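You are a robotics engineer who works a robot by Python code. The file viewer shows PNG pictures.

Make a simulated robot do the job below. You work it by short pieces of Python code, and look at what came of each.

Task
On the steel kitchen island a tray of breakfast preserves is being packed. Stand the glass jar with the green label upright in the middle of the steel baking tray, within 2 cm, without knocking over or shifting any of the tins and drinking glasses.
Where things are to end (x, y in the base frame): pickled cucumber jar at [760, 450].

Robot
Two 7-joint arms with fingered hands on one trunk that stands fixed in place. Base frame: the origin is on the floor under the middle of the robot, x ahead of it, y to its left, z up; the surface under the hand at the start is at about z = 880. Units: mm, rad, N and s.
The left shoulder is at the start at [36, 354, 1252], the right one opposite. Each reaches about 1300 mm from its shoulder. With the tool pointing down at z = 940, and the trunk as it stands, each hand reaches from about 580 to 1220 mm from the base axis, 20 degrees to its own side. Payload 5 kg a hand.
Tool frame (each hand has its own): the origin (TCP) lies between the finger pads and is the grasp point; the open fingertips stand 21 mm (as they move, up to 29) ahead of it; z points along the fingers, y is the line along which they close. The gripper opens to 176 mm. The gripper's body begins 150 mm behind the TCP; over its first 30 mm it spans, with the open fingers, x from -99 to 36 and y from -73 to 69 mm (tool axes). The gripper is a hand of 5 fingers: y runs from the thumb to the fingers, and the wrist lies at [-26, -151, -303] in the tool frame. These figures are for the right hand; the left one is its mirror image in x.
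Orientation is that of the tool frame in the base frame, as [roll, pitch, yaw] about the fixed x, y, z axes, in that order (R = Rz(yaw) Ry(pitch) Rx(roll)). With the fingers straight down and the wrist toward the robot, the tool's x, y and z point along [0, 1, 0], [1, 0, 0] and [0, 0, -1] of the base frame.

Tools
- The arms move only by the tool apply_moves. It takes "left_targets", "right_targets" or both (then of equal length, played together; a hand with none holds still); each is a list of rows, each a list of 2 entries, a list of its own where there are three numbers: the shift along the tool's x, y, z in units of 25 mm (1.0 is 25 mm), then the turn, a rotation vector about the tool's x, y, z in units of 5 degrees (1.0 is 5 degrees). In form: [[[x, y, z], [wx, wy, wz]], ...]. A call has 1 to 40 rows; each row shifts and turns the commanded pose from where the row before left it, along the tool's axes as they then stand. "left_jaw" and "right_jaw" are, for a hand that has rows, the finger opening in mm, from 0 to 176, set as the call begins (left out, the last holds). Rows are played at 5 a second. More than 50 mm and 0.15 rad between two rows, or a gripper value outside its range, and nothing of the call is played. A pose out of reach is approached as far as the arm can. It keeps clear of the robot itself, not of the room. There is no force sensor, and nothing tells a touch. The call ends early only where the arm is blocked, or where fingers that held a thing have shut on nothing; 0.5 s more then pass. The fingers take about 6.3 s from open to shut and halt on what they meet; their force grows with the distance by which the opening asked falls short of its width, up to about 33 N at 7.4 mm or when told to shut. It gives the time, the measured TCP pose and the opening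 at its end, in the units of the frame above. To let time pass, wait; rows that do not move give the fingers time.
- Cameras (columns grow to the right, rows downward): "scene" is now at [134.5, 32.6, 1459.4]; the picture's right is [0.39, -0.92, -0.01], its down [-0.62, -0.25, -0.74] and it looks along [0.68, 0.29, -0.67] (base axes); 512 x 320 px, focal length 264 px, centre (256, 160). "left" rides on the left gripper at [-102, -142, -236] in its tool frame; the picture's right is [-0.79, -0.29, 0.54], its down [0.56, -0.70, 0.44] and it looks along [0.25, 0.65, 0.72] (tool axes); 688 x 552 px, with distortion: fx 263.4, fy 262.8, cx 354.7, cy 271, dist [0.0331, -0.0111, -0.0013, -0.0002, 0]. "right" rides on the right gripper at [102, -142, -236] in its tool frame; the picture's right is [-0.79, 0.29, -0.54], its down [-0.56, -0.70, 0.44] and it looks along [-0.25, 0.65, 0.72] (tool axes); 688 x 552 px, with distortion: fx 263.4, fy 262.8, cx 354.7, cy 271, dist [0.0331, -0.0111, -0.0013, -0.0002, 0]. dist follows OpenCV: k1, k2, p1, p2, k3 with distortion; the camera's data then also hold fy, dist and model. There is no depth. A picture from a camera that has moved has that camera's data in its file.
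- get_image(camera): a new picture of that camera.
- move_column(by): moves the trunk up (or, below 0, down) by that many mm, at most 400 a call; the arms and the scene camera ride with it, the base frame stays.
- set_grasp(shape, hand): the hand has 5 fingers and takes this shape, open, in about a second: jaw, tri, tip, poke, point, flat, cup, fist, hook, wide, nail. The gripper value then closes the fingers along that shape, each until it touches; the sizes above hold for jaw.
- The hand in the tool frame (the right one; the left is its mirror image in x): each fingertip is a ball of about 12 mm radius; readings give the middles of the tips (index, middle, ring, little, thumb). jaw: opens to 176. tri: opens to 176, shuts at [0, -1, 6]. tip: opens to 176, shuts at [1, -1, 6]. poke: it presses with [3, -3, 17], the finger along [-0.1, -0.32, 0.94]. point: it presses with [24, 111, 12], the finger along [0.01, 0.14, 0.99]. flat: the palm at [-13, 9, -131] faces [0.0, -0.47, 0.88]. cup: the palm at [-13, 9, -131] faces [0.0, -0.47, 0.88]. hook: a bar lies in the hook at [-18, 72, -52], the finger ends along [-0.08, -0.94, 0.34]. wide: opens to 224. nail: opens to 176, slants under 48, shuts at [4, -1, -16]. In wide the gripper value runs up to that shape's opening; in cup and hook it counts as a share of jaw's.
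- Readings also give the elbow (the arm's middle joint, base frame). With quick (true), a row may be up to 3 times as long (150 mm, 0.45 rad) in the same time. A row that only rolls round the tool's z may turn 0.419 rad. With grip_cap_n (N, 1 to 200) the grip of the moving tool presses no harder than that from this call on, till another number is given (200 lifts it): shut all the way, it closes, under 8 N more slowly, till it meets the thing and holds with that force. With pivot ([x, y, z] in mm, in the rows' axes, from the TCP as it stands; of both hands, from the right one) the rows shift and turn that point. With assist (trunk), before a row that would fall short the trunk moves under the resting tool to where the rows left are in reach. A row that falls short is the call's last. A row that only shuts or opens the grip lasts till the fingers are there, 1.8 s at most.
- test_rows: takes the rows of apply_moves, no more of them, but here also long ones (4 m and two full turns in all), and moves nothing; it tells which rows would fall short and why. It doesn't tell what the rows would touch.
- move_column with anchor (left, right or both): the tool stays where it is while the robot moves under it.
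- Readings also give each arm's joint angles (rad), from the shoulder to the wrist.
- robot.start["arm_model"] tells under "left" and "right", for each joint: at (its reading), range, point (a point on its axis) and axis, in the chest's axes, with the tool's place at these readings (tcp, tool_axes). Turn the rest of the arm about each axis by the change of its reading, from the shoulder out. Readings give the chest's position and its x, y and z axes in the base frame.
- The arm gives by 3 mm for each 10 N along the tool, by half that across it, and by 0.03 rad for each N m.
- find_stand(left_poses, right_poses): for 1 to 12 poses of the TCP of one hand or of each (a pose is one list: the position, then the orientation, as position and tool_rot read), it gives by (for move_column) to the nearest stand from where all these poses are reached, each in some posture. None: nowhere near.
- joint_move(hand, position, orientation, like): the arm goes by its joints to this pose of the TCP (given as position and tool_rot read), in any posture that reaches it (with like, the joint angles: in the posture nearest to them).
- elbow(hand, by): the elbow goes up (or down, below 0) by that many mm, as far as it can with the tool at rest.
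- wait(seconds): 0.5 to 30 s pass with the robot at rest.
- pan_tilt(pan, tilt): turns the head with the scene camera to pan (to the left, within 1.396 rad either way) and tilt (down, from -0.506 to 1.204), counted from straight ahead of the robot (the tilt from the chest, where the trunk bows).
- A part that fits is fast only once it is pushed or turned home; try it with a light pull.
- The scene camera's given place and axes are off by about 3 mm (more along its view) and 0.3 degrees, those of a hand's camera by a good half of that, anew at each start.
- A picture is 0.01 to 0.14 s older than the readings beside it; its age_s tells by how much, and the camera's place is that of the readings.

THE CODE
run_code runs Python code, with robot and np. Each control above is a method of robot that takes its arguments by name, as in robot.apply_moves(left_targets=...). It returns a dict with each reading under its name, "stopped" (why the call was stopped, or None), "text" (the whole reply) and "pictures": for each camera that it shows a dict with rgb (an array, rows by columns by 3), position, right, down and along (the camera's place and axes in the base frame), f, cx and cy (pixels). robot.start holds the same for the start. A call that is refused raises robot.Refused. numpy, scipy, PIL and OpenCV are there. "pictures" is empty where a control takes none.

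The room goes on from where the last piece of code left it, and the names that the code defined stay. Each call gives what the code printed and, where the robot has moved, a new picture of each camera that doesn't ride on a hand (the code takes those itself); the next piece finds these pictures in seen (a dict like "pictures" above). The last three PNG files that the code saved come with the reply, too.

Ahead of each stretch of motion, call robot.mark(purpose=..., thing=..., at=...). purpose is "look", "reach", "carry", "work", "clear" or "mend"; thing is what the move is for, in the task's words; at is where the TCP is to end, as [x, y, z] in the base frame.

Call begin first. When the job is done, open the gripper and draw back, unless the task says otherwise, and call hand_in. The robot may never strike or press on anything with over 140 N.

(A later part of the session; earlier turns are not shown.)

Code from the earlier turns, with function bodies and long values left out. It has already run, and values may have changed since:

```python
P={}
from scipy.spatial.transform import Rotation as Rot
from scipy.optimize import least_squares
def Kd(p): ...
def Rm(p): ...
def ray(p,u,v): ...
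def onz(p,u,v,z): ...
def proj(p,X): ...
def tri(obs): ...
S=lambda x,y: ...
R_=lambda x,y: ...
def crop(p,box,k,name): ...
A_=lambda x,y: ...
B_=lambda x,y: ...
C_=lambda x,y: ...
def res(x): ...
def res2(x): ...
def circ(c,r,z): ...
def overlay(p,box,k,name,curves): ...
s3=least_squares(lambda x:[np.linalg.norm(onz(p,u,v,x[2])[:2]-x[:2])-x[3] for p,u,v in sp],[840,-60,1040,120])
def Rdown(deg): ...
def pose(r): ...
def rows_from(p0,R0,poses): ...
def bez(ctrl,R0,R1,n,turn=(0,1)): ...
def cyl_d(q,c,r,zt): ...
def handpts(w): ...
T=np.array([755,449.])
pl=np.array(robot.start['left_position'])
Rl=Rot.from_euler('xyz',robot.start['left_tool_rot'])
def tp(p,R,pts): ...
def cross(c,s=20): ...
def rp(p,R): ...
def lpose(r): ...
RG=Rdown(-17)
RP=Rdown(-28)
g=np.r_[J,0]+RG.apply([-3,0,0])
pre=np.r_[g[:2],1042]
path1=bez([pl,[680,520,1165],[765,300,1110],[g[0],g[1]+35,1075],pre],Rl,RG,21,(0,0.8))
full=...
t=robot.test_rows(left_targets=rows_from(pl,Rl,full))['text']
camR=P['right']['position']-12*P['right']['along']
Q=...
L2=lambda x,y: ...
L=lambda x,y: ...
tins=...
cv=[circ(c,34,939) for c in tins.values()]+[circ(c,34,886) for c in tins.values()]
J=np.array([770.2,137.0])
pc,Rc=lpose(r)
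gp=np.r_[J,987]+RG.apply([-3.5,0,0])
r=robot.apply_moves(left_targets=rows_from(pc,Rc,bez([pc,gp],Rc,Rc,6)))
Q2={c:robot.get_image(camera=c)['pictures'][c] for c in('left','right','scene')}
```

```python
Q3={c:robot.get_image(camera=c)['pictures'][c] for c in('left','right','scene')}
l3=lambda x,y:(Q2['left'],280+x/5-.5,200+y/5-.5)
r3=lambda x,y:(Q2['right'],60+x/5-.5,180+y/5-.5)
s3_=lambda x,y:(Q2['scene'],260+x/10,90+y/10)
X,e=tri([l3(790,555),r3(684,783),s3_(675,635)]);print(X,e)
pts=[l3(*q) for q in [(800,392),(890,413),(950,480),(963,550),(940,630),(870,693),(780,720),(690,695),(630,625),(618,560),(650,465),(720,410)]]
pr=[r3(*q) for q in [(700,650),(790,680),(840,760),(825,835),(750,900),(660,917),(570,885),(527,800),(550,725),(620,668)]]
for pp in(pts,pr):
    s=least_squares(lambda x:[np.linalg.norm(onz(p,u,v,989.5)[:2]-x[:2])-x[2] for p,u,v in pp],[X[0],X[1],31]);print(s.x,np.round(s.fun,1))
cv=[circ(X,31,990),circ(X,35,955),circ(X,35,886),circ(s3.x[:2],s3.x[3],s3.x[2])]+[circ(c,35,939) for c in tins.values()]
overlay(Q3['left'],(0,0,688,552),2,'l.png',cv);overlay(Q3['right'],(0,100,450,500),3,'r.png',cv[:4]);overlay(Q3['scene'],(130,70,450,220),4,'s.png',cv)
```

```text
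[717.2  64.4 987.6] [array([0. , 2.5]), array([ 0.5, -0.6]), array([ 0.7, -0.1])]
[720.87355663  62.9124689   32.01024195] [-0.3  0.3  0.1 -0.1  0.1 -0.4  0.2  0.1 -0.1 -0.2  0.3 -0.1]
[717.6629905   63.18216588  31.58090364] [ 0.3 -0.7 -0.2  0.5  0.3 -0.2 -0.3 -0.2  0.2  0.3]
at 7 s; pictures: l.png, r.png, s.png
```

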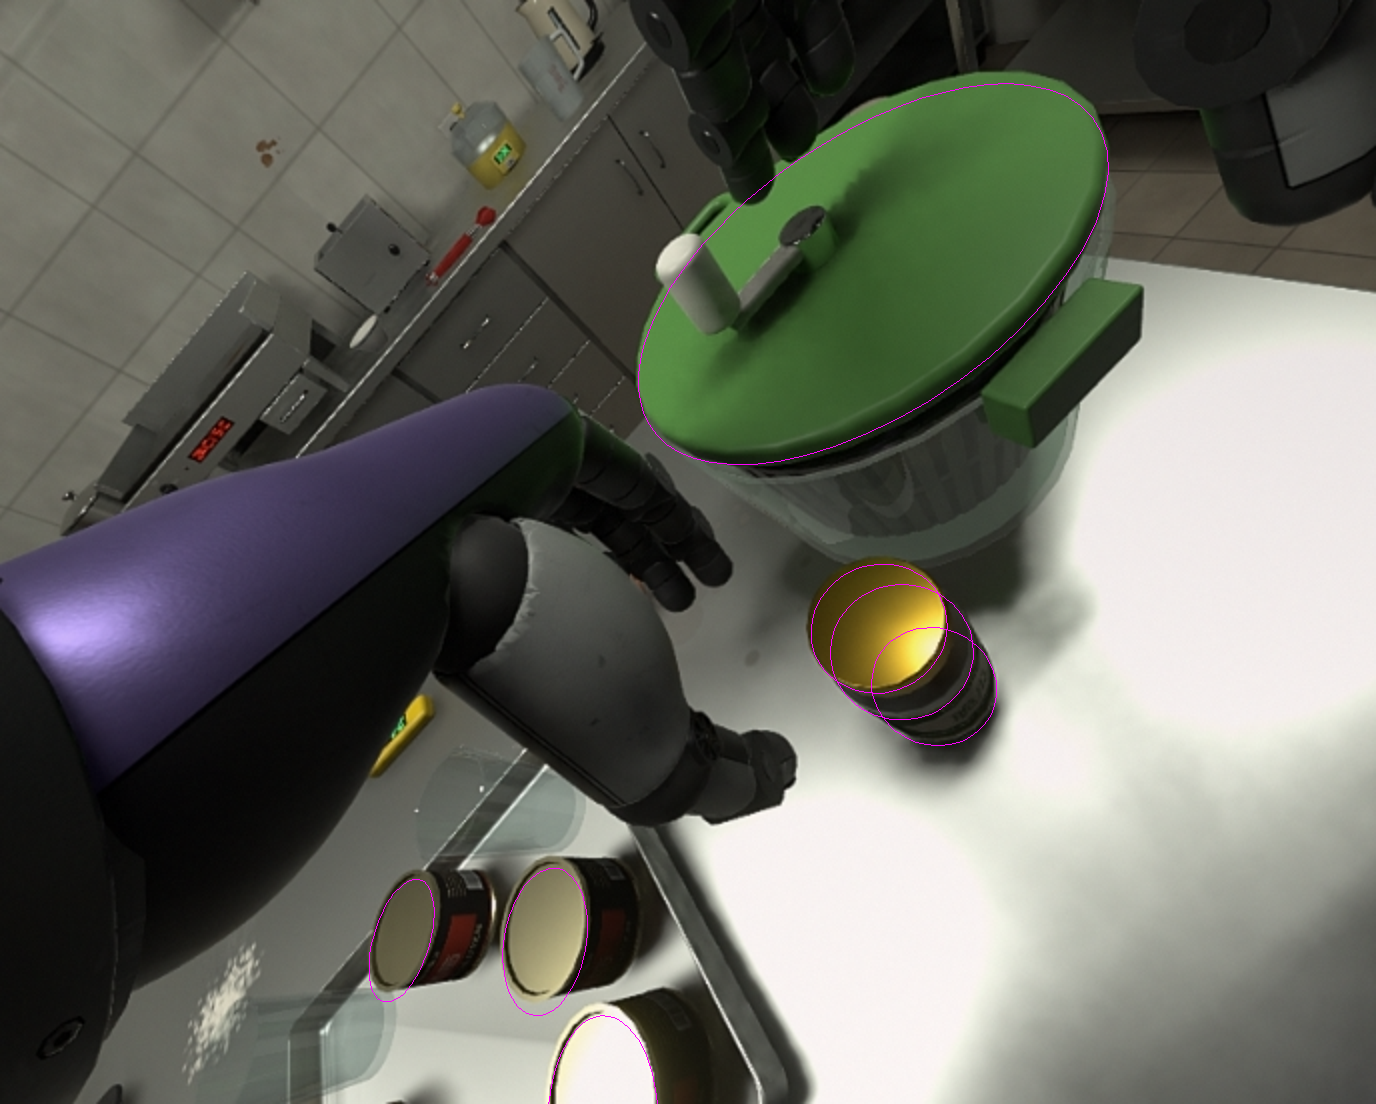

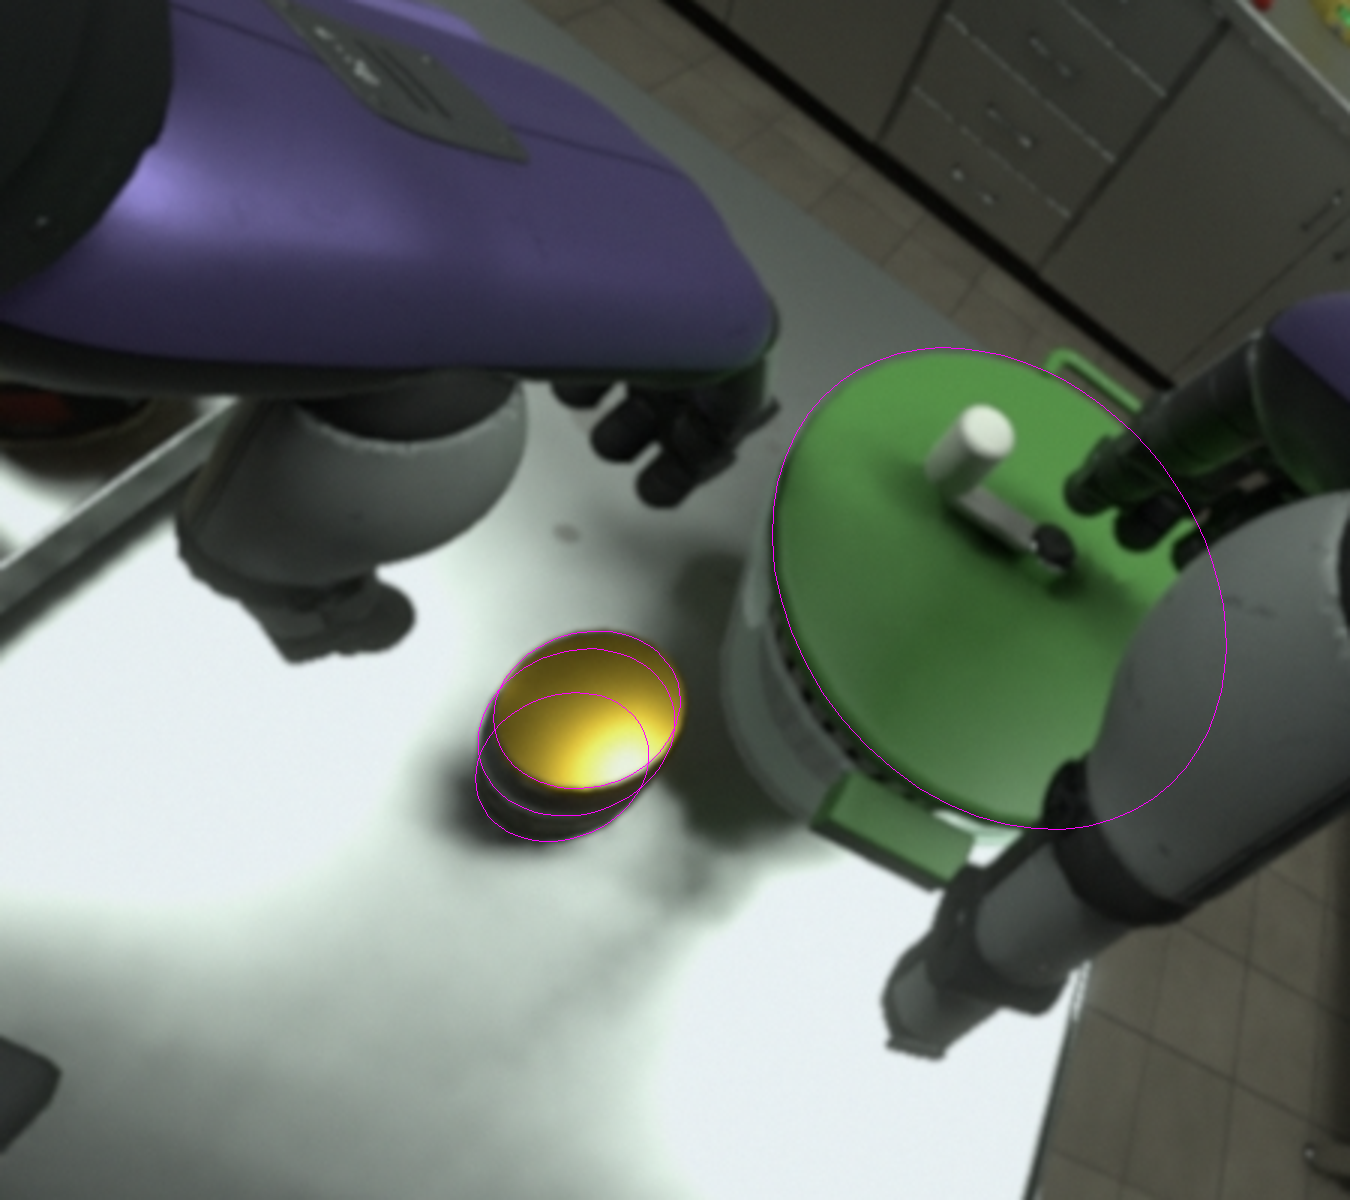

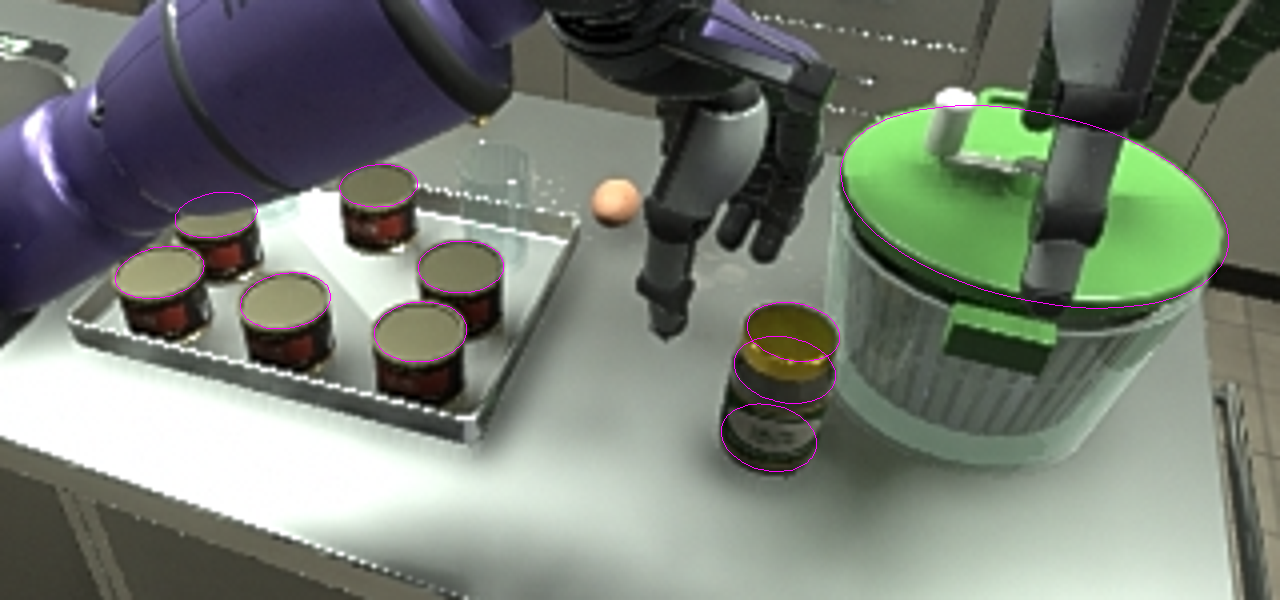

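```python
pc,Rc=lpose(r);pr0,Rr0=pose(r)
for n,o in [('PIP',[l3(220,135),r3(995,268),s3_(755,185)]),('DIP',[l3(340,268),r3(925,355),s3_(708,322)]),('idx',[l3(385,420),r3(805,403),s3_(612,425)]),('mid',[l3(290,480),r3(732,328),s3_(524,392)])]:
    X_,e=tri(o);print(n,Rc.inv().apply(X_-pc).round(1),e)
J=np.array([719.3,63.2]);SC=s3.x[:2]
cv=[circ(SC,131,1022),circ(SC,112,886)]
overlay(Q3['left'],(300,20,600,320),4,'l.png',cv);overlay(Q3['scene'],(310,80,450,200),8,'s.png',cv)
T=np.array([757.5,448])
pr1=np.array([745,-285,1160.])
for yaw in (20,25,30,35,45):
    RG=Rdown(yaw);g=np.r_[J,0]+RG.apply([-3.5,0,0])
    cl=[np.linalg.norm((g+RG.apply(q))[:2]-SC)-131-13 for q in([-10,59,7],[-10,72,-15],[-10,82,-45],[-10,70,-100])]
    full=[(pc+[0,0,35],Rc),(np.r_[g[:2],1025],RG),(np.r_[g[:2],987],RG),(np.r_[g[:2],1020],RG),(np.r_[g[:2]+[0,100],1080],Rdown(yaw-10)),(np.r_[T,1085],RP),(np.r_[T,990],RP)]
    rr=[(pr1,Rr0)]*len(full)
    print(yaw,np.round(cl),robot.test_rows(left_targets=rows_from(pc,Rc,full),right_targets=rows_from(pr0,Rr0,rr))['text'].split('\n')[0])
```

```text
PIP [-31.1  83.2 -72. ] [array([0.4, 2.3]), array([ 0. , -0.2]), array([ 0.7, -0.5])]
DIP [-27.6  78.7 -24.8] [array([-0.3,  2. ]), array([0.4, 0. ]), array([ 0.6, -0.2])]
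idx [-11.1  61.1  11.1] [array([0.1, 2.1]), array([ 0.7, -0.3]), array([ 0.5, -0.2])]
mid [19.8 62.6 13. ] [array([0.7, 2.8]), array([ 0.8, -0.9]), array([ 0.8, -0.3])]
20 [8. 7. 6. 7.] every row is in reach
25 [13. 13. 13. 13.] every row is in reach
30 [18. 19. 20. 19.] every row is in reach
35 [24. 26. 28. 25.] every row is in reach
45 [34. 38. 42. 38.] every row is in reach
at 7 s; pictures: scene, l.png, s.png
```

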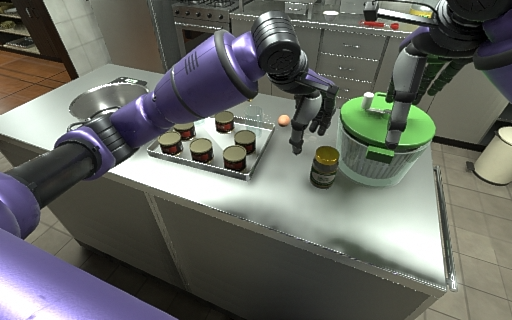

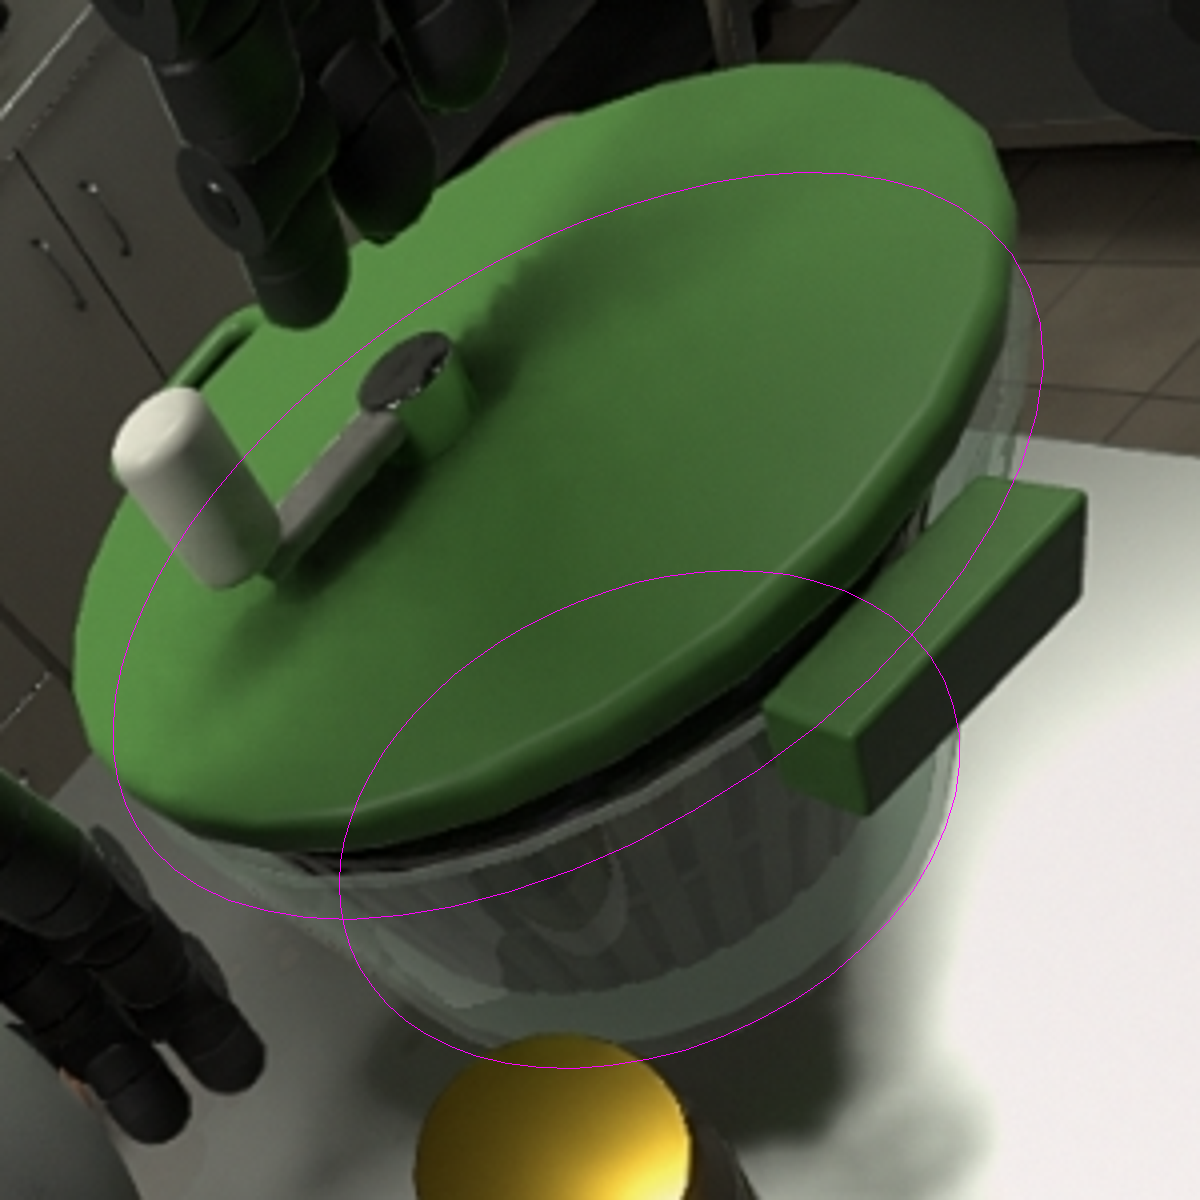

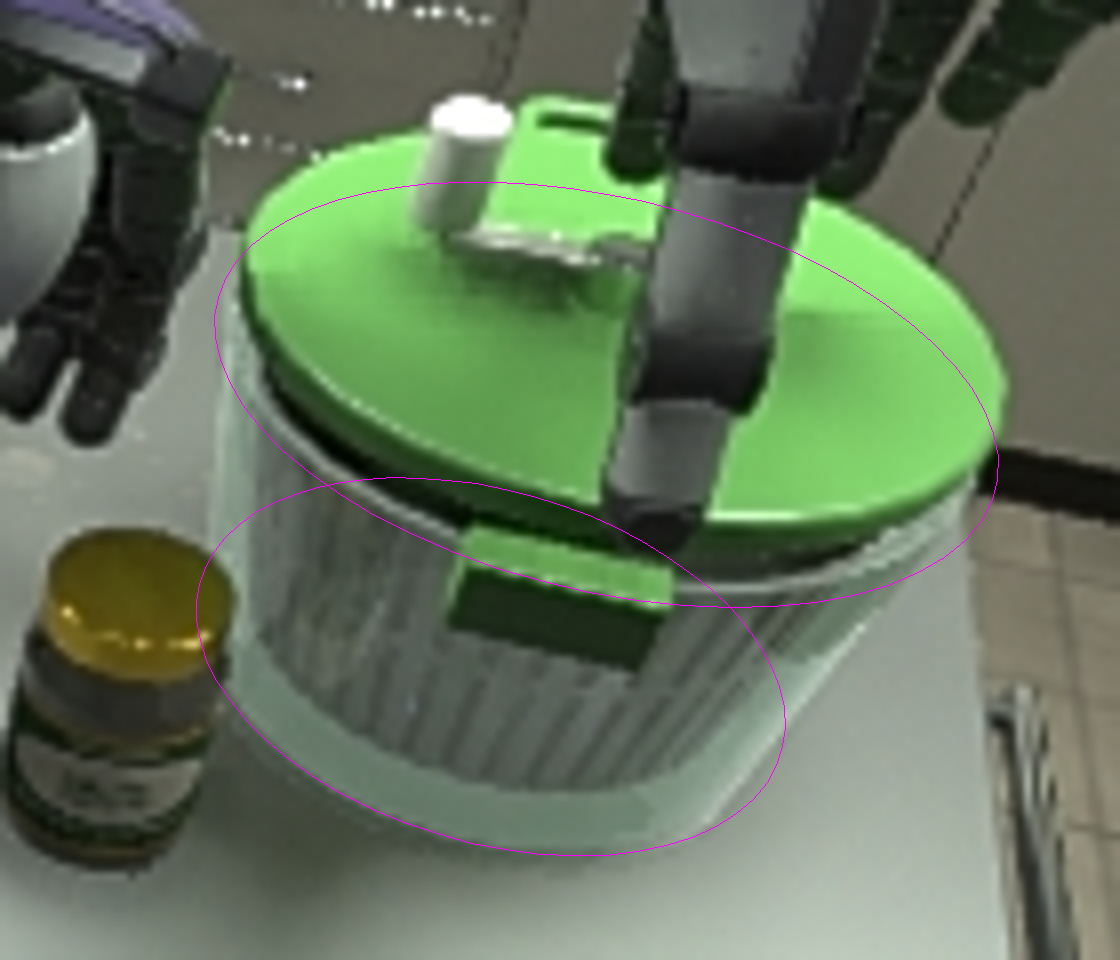

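```python
RG=Rdown(38);gp=np.r_[J,987.5]+RG.apply([-3.5,0,0])
pr1=np.array([750,-255,1155.])
N=18
lp=bez([pc,pc+[-12,0,55],[728,95,1050],[gp[0],gp[1],1060],[gp[0],gp[1],1035],gp],Rc,RG,N,(0.0,0.78))
rp_=bez([pr0,pr0+[0,-30,35],pr1],Rr0,Rr0,11);rp_+= [rp_[-1]]*(N-11)
LH=[([-10,59,7],12),([19,59,7],12),([48,60,0],12),([74,63,-21],12),([0,-60,5],13),([0,-78,-20],17),([0,-85,-65],20),([-17,74,-22],12),([-19,78,-65],13),([-20,60,-110],18),([-10,-50,-110],32)]
LB=[([-105,-150,-245],22),([-60,-130,-250],15),([26,-151,-303],75),([0,-70,-210],55),([-10,30,-140],32)]
RB=[([105,-150,-245],22),([60,-130,-250],15),([-26,-151,-303],75),([0,-70,-210],55),([10,-50,-110],32),([0,-100,0],15),([0,-90,-50],20),([10,30,-140],32)]
for (p,R),(q,Rq) in zip(lp,rp_):
    d=[min(cyl_d(p+R.apply(a),c,rr,z)-b for a,b in LH) for c,rr,z in[(J,32,991),(SC,128,1055),([846,2],13,1115)]]
    dd=min(np.linalg.norm(p+R.apply(a)-q-Rq.apply(c))-b-e for a,b in LH+LB for c,e in RB)
    print(p.round(),round(np.degrees(R.as_euler('xyz')[2])-90),np.round(d),round(dd))
rl_=rows_from(pc,Rc,lp);rr_=rows_from(pr0,Rr0,rp_)
print(max(np.linalg.norm(x[1]) for x in rl_)*np.radians(5))
print(robot.test_rows(left_targets=rl_,right_targets=rr_)['text'])
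```

```text
[770. 132. 987.] -16 [41. 13. 64.] 78
[770. 132. 990.] -15 [39. 15. 66.] 84
[768. 131. 996.] -12 [36. 18. 69.] 94
[ 765.  130. 1004.] -9 [33. 23. 71.] 102
[ 761.  127. 1013.] -4 [29. 27. 74.] 104
[ 756.  122. 1022.] 1 [28. 29. 76.] 105
[ 750.  115. 1031.] 6 [28. 30. 78.] 103
[ 743.  106. 1039.] 12 [32. 30. 78.] 100
[ 736.   94. 1044.] 18 [36. 30. 77.] 95
[ 729.   81. 1045.] 24 [38. 28. 76.] 91
[ 724.   70. 1040.] 30 [35. 25. 75.] 79
[ 722.   64. 1029.] 36 [28. 27. 75.] 65
[ 722.   61. 1017.] 38 [22. 28. 73.] 64
[ 722.   61. 1007.] 38 [17. 27. 72.] 68
[721.  60. 999.] 38 [15. 26. 72.] 73
[721.  60. 993.] 38 [15. 25. 72.] 77
[721.  60. 989.] 38 [15. 25. 72.] 79
[721.  60. 988.] 38 [15. 25. 72.] 80
0.10664053816279216
every row is in reach
left fingertips at the last pose, as now bent (base frame): [[772.0, 89.0, 980.0], [754.0, 112.0, 980.0], [738.0, 136.0, 987.0], [724.0, 158.0, 1008.0], [673.0, 24.0, 982.0]]
right fingertips at the last pose, as now bent (base frame): [[849.0, -243.0, 1151.0], [849.0, -273.0, 1150.0], [850.0, -302.0, 1157.0], [847.0, -329.0, 1189.0], [648.0, -254.0, 1153.0]]
at 7 s; pictures: scene
```

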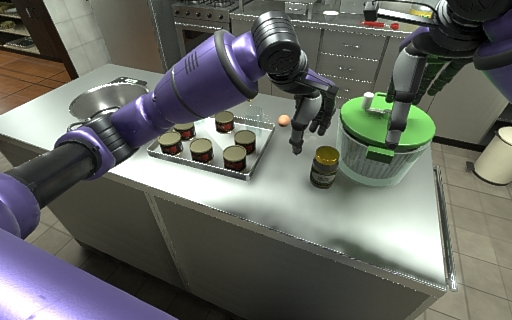

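```python
robot.mark(purpose='mend',thing='glass jar with the green label',at=gp.tolist())
r=robot.apply_moves(left_targets=rl_,right_targets=rr_)
print(gp,r['text'])
Q4={c:robot.get_image(camera=c)['pictures'][c] for c in('left','right','scene')}
cv=[circ(J,31.5,989.5),circ(J,31.5,975),circ(J,35,886)]
overlay(Q4['left'],(280,200,480,440),5,'l.png',cv);crop(Q4['right'],(0,100,400,500),3,'r.png');crop(Q4['scene'],(275,110,375,200),10,'s.png')
```

```text
[721.45481516  60.44196236 987.5       ] t: 11.7
left_position: [720.8, 60.4, 986.9]
left_tool_rot: [-3.141, 0.0, 2.231]
left_width: 91.7
left_shape: jaw
left_fingertips: [[-9.7, 58.5, 7.1], [19.2, 59.2, 7.0], [48.1, 59.3, -0.4], [73.9, 62.8, -20.9], [-0.2, -59.7, 4.6]]
left_joint angles: [1.777, 0.265, -1.63, 1.829, 1.152, -1.894, 2.143]
left_elbow: [524.3, 451.7, 1317.3]
right_position: [748.1, -254.0, 1155.1]
right_tool_rot: [3.141, 0.0, 1.569]
right_width: 175.4
right_shape: jaw
right_fingertips: [[10.8, 99.8, 6.3], [-18.5, 99.7, 6.9], [-48.5, 101.2, -0.5], [-74.8, 97.7, -31.3], [0.2, -101.3, 4.0]]
right_joint angles: [1.616, 0.738, -1.075, 1.988, 1.122, -1.759, 1.082]
right_elbow: [429.6, -667.4, 1263.5]
left joints allow a turn about the tool's z of: [4.538, -1.222]
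right joints allow a turn about the tool's z of: [2.443, -3.491]
trunk travel left (down, up): [-411.0, 390.0]
chest position: [33.5, 0.2, 1253.0]
chest axes: [[0.9969, -0.0001, -0.079], [0.0001, 1.0, 0.0001], [0.079, -0.0001, 0.9969]]
head pan, tilt: [0.396, 0.719]
at 12 s; pictures: scene, l.png, r.png, s.png
```

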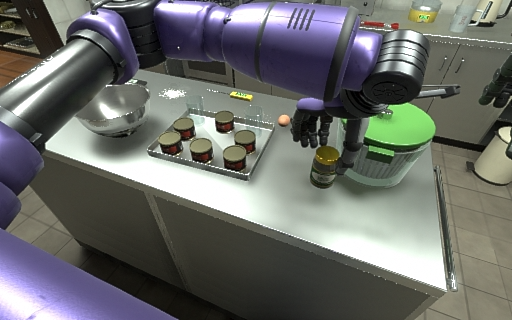

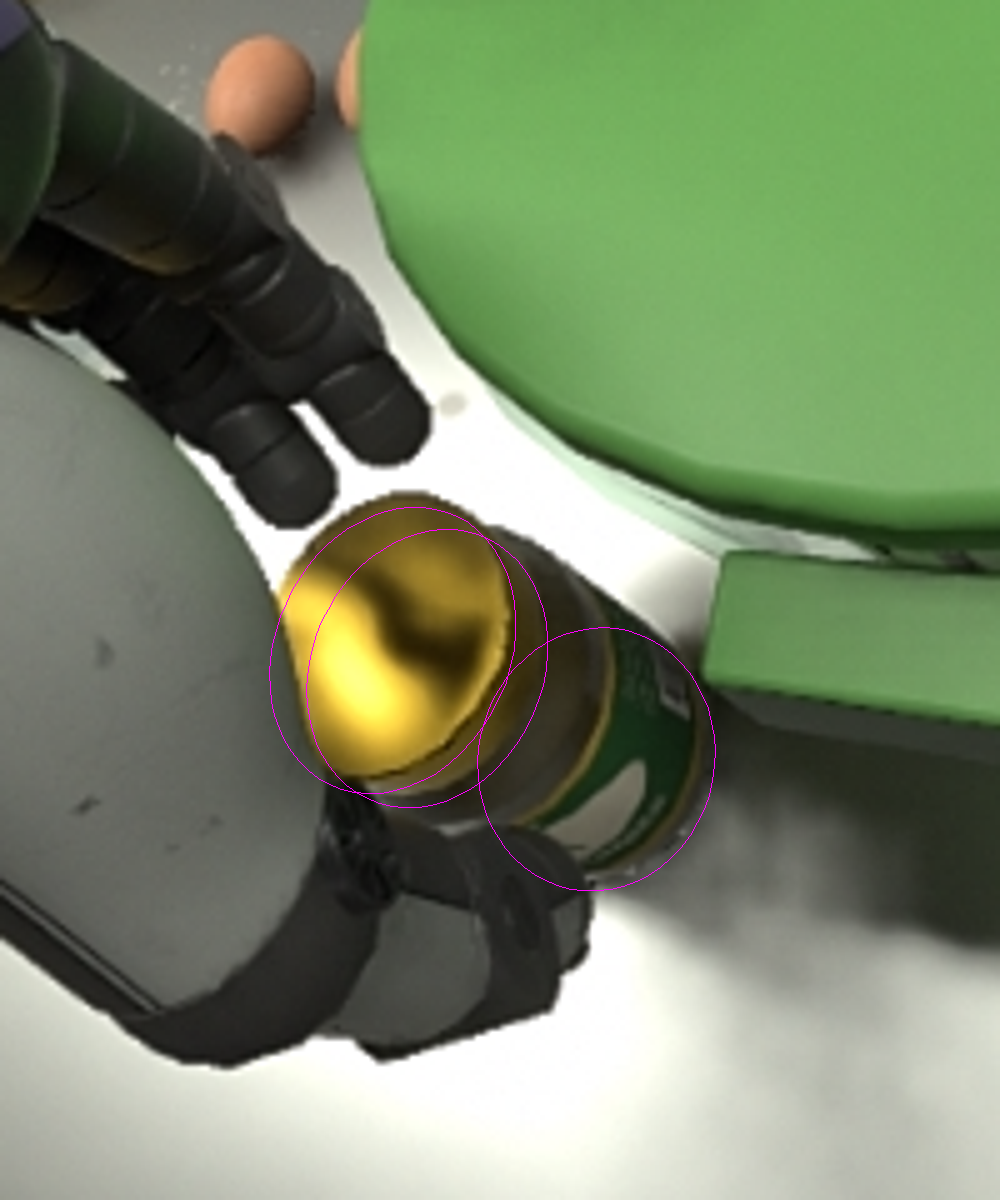

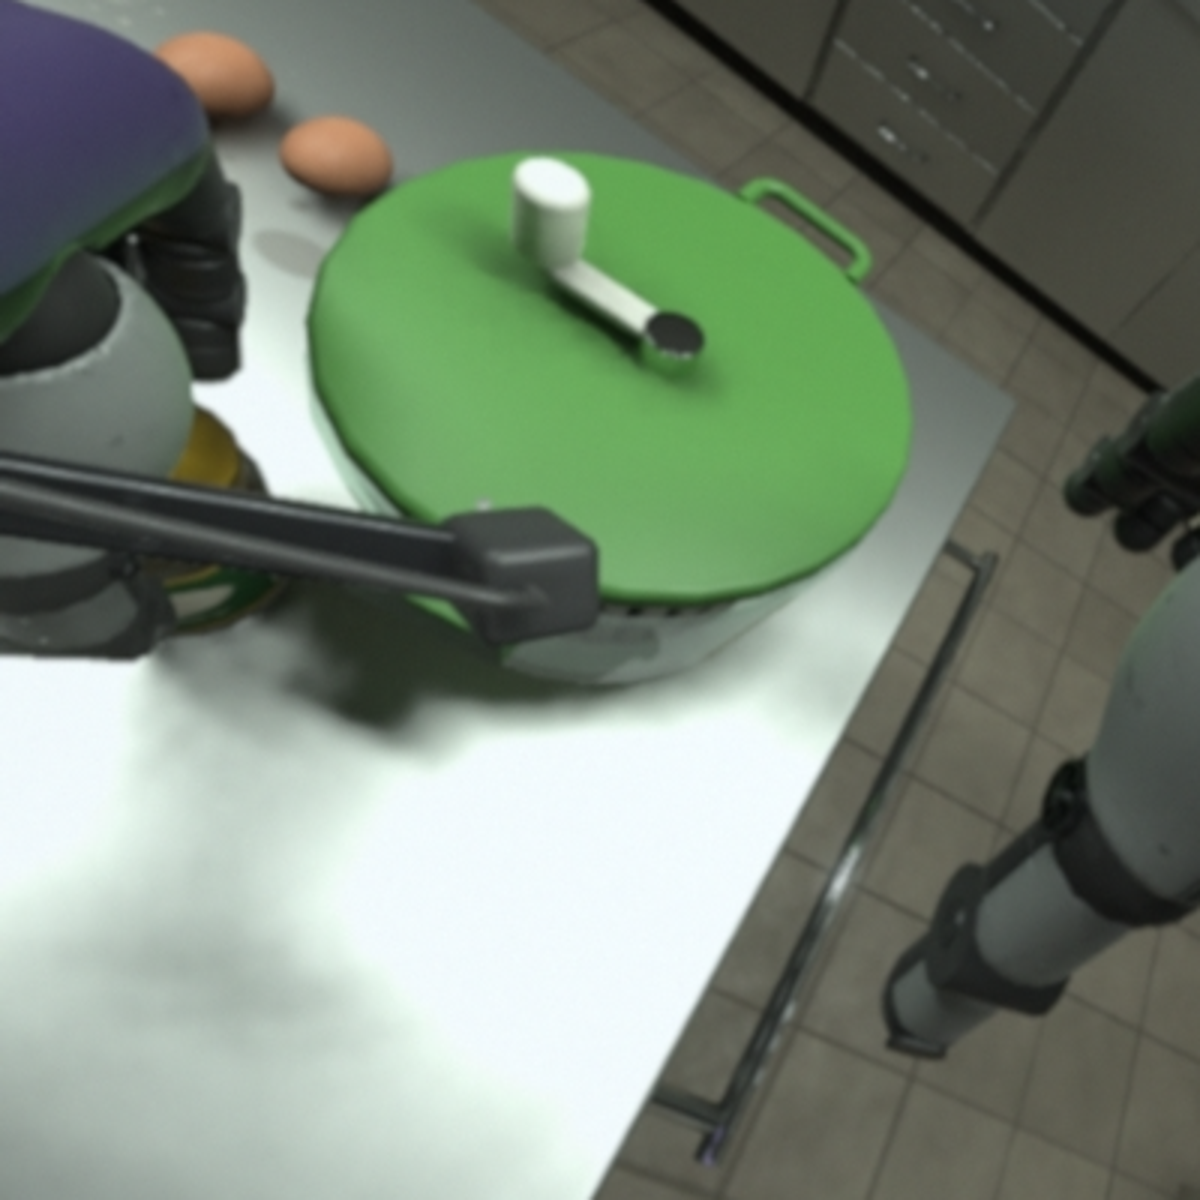

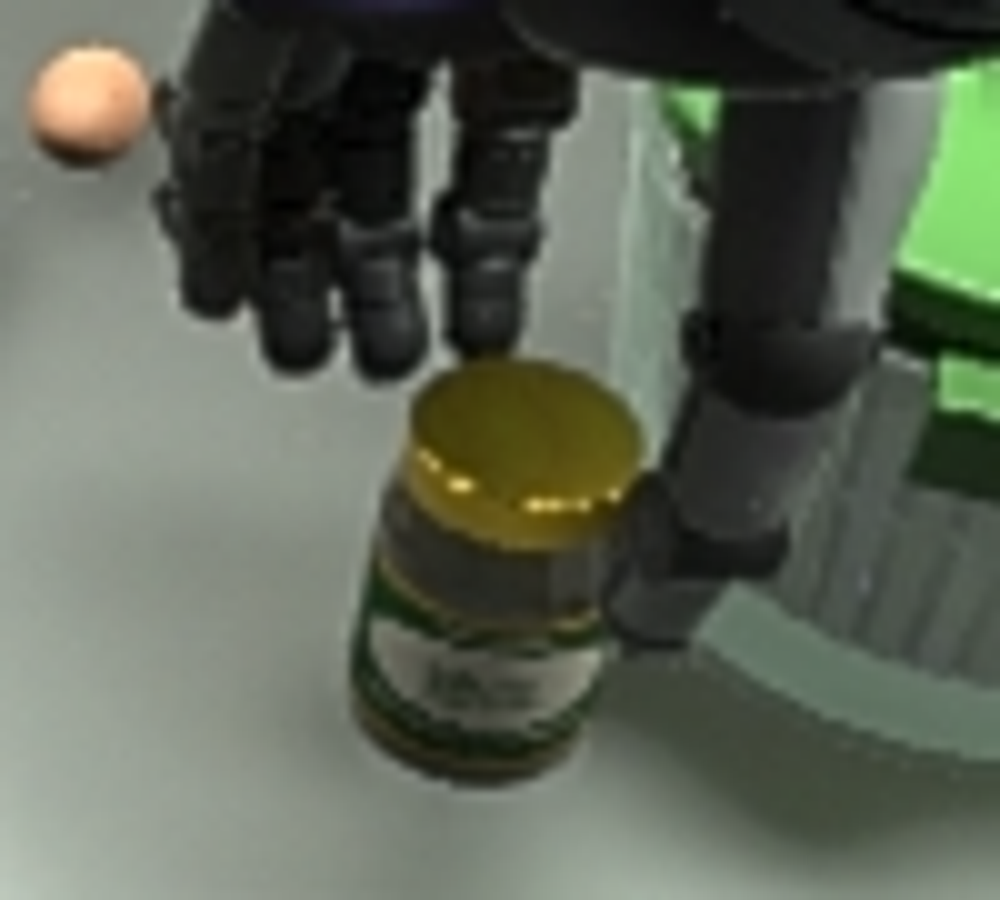

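```python
Z=[[0,0,0],[0,0,0]]
robot.mark(purpose='reach',thing='glass jar with the green label',at=gp.tolist())
r=robot.apply_moves(left_targets=[Z,Z],left_jaw=46)
print(r['text'])
Q5={c:robot.get_image(camera=c)['pictures'][c] for c in('left','scene')}
overlay(Q5['left'],(280,200,480,440),5,'l.png',cv);crop(Q5['scene'],(275,110,375,200),10,'s.png')
```

```text
t: 13.2
left_position: [721.0, 60.5, 986.6]
left_tool_rot: [3.138, 0.0, 2.23]
left_width: 61.3
left_shape: jaw
left_fingertips: [[-10.3, 43.0, 7.5], [19.3, 44.2, 7.3], [47.9, 36.6, -0.1], [73.4, 40.8, -21.5], [0.6, -43.7, 4.8]]
left_joint angles: [1.777, 0.264, -1.632, 1.829, 1.15, -1.894, 2.145]
left_elbow: [524.3, 451.7, 1317.3]
right_position: [748.1, -254.0, 1155.0]
right_tool_rot: [-3.14, 0.002, 1.569]
right_width: 175.4
right_shape: jaw
right_fingertips: [[10.8, 99.8, 6.3], [-18.5, 99.7, 6.9], [-48.5, 101.2, -0.5], [-74.8, 97.7, -31.3], [0.2, -101.3, 4.0]]
right_joint angles: [1.616, 0.738, -1.077, 1.986, 1.122, -1.759, 1.082]
right_elbow: [427.8, -664.9, 1258.1]
left joints allow a turn about the tool's z of: [4.538, -1.222]
trunk travel left (down, up): [-411.0, 390.0]
chest position: [33.5, 0.2, 1253.0]
chest axes: [[0.9969, -0.0001, -0.079], [0.0001, 1.0, 0.0001], [0.079, -0.0001, 0.9969]]
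head pan, tilt: [0.396, 0.719]
at 13 s; pictures: scene, l.png, s.png
```

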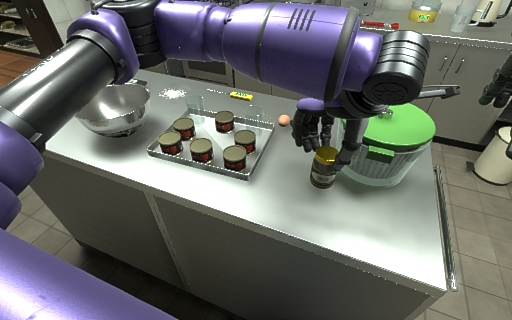

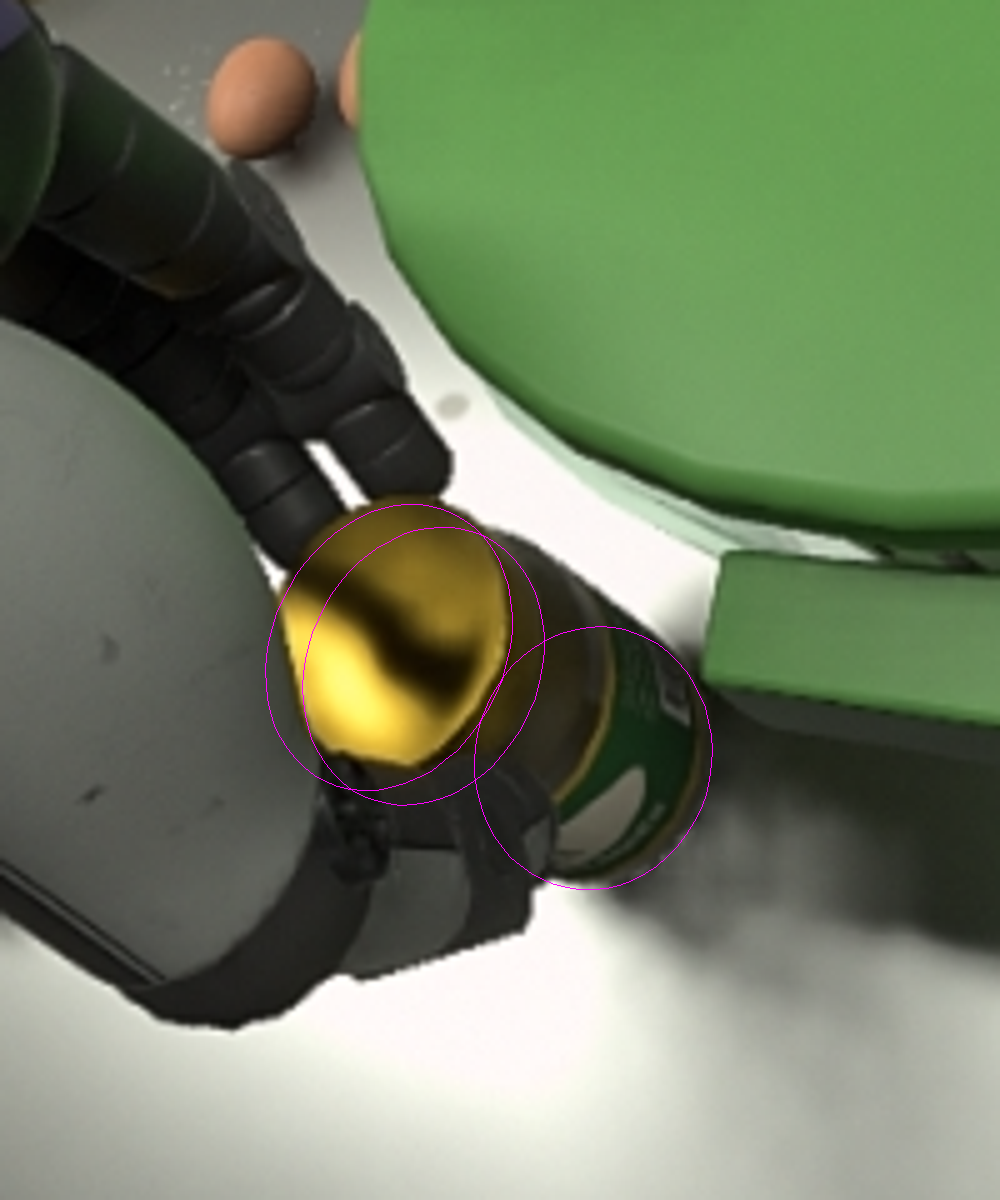

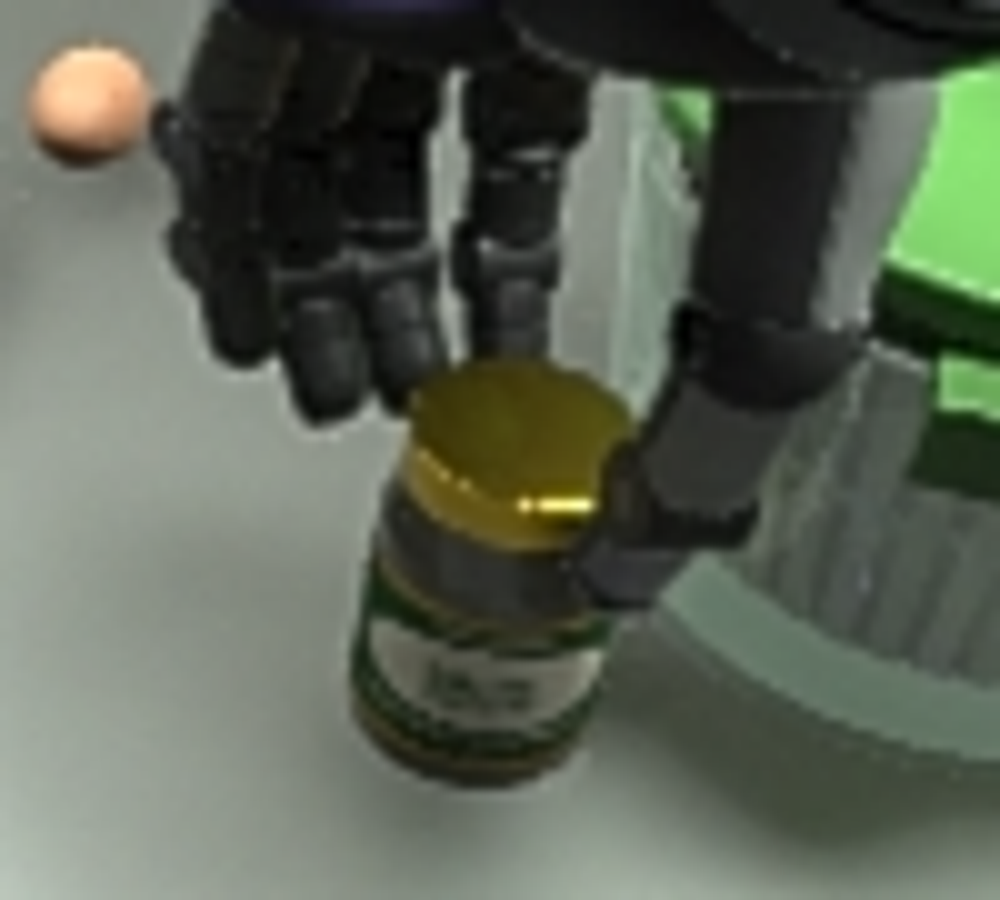

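```python
pg,Rg=lpose(r)
jar_t=Rg.inv().apply(np.r_[J,989.5]-pg);print('lid in tool',jar_t)
RP=Rdown(-25)
mid=np.array([722,100,1065.]);Rm_=Rdown(30)
over=np.r_[T,1075]-RP.apply(jar_t*[1,1,0])
pa=bez([pg,pg+[0,0,50],mid],Rg,Rm_,7,(0.25,1))
pb=bez([mid,mid+[3,55,50],[745,330,1120],[over[0],over[1]-10,1115],over],Rm_,RP,18,(0,0.95))
t=robot.test_rows(left_targets=rows_from(pg,Rg,pa+pb+[(over-[0,0,90],RP),(over+[0,0,60],RP)]))['text'];print(t)
if t.startswith('every row'):
    robot.mark(purpose='carry',thing='glass jar with the green label',at=[over[0],over[1],989])
    r=robot.apply_moves(left_targets=rows_from(pg,Rg,pa))
    print(r['text'])
    Q6={c:robot.get_image(camera=c)['pictures'][c] for c in('left','scene')}
    crop(Q6['left'],(280,200,480,440),5,'l.png');crop(Q6['scene'],(265,90,365,190),9,'s.png')
```

```text
lid in tool [ 3.17552546  0.32031672 -2.89886792]
every row is in reach
left fingertips at the last pose, as now bent (base frame): [[789.0, 419.0, 1127.0], [802.0, 445.0, 1127.0], [808.0, 474.0, 1134.0], [823.0, 496.0, 1155.0], [715.0, 465.0, 1129.0]]
t: 15.1
left_position: [722.4, 101.5, 1064.4]
left_tool_rot: [-3.138, -0.003, 2.094]
left_width: 60.2
left_shape: jaw
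left_fingertips: [[-10.3, 43.3, 7.0], [19.3, 44.2, 7.3], [47.9, 36.6, -0.1], [73.4, 40.8, -21.5], [0.6, -43.7, 4.8]]
left_joint angles: [2.025, 0.374, -1.744, 1.904, 1.309, -1.71, 2.002]
left_elbow: [481.6, 502.6, 1430.1]
right_position: [748.3, -254.1, 1154.7]
right_tool_rot: [-3.14, 0.0, 1.569]
right_width: 175.4
right_shape: jaw
right_fingertips: [[10.8, 99.8, 6.3], [-18.5, 99.7, 6.9], [-48.5, 101.2, -0.5], [-74.8, 97.7, -31.3], [0.2, -101.3, 4.0]]
right_joint angles: [1.616, 0.738, -1.077, 1.986, 1.122, -1.759, 1.082]
right_elbow: [425.8, -668.8, 1261.2]
left joints allow a turn about the tool's z of: [4.363, -1.745]
trunk travel left (down, up): [-411.0, 390.0]
chest position: [33.7, 0.1, 1253.3]
chest axes: [[0.9969, -0.0001, -0.0791], [0.0001, 1.0, 0.0002], [0.0791, -0.0002, 0.9969]]
head pan, tilt: [0.396, 0.719]
at 15 s; pictures: scene, l.png, s.png
```

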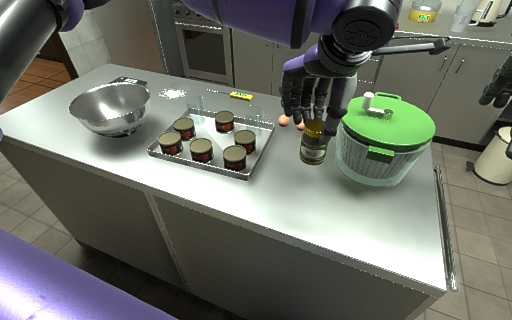

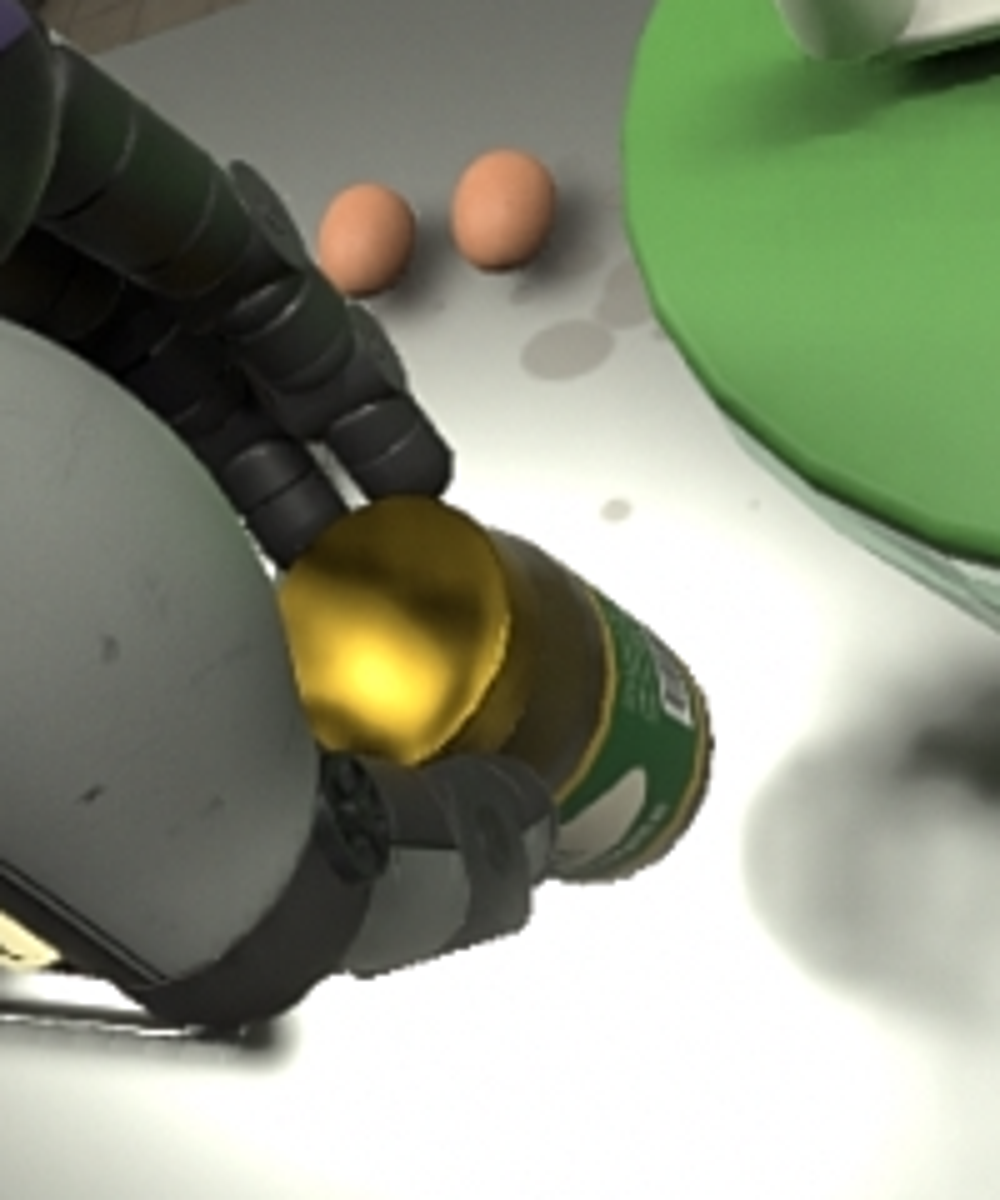

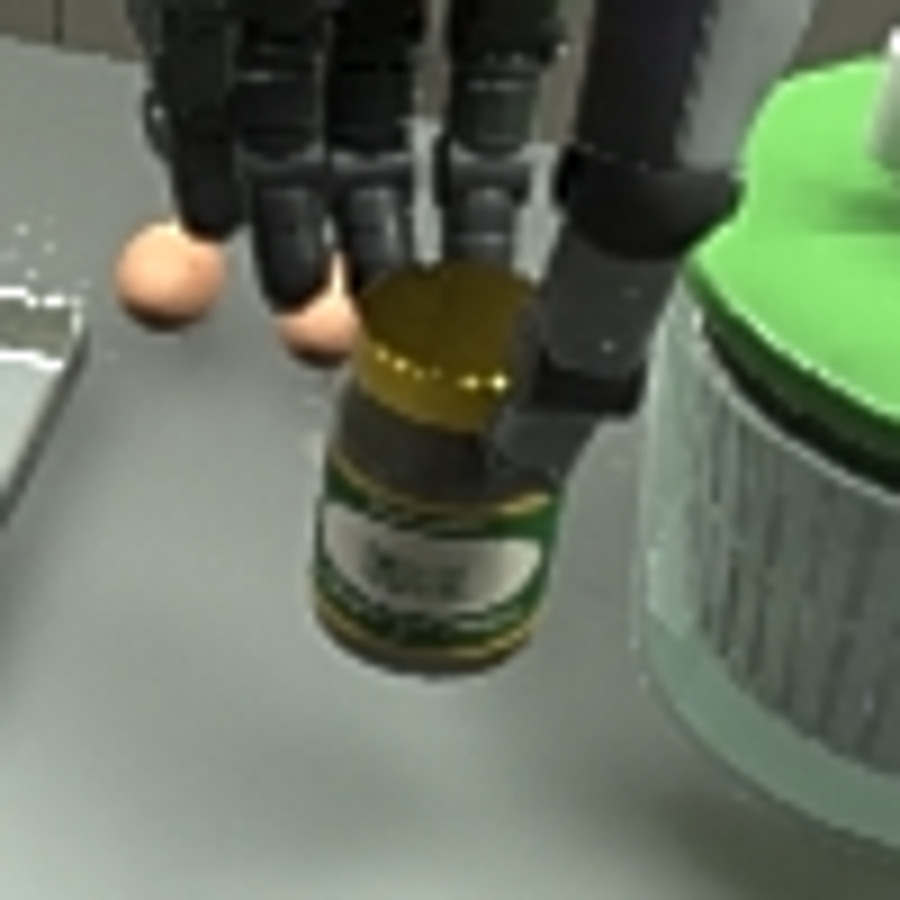

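```python
robot.mark(purpose='carry',thing='glass jar with the green label',at=[over[0],over[1],989])
r=robot.apply_moves(left_targets=rows_from(mid,Rm_,pb))
print(over,r['text'])
Q7={c:robot.get_image(camera=c)['pictures'][c] for c in('left','scene')}
pc,Rc=lpose(r)
jl=pc+Rc.apply(jar_t);jb=pc+Rc.apply(jar_t+[0,0,103.5]);print(jl,jb)
cv=[circ(jl,31.5,jl[2]),circ(jb,35,jb[2]),circ(jb,35,939)]
overlay(Q7['left'],(280,230,530,470),5,'l.png',cv);overlay(Q7['scene'],(140,70,290,190),8,'s.png',cv)
crop(Q7['left'],(280,200,480,440),5,'a.png')
```

```text
[ 755.86765941  445.25736824 1075.        ] t: 19.1
left_position: [754.1, 447.1, 1073.9]
left_tool_rot: [-3.141, 0.005, 1.144]
left_width: 59.7
left_shape: jaw
left_fingertips: [[-10.3, 43.3, 7.0], [19.3, 44.2, 7.3], [47.9, 36.6, -0.1], [73.4, 40.8, -21.5], [-1.0, -44.1, 5.7]]
left_joint angles: [1.948, 1.201, -1.67, 1.913, 1.538, -1.086, 0.33]
left_elbow: [243.5, 805.5, 1317.4]
right_position: [748.4, -253.7, 1154.9]
right_tool_rot: [-3.14, 0.002, 1.569]
right_width: 175.4
right_shape: jaw
right_fingertips: [[10.8, 99.8, 6.3], [-18.5, 99.7, 6.9], [-48.5, 101.2, -0.5], [-74.8, 97.7, -31.3], [0.2, -101.3, 4.0]]
right_joint angles: [1.616, 0.738, -1.077, 1.986, 1.122, -1.759, 1.082]
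right_elbow: [428.8, -665.2, 1262.2]
left joints allow a turn about the tool's z of: [2.967, -2.967]
trunk travel left (down, up): [-411.0, 390.0]
chest position: [33.6, 0.5, 1253.3]
chest axes: [[0.9969, -0.0001, -0.079], [0.0001, 1.0, -0.0002], [0.079, 0.0002, 0.9969]]
head pan, tilt: [0.396, 0.719]
[ 755.71366011  449.87051873 1076.78276378] [755.44360121 449.42483424 973.28407571]
at 19 s; pictures: scene, l.png, s.png, a.png
```

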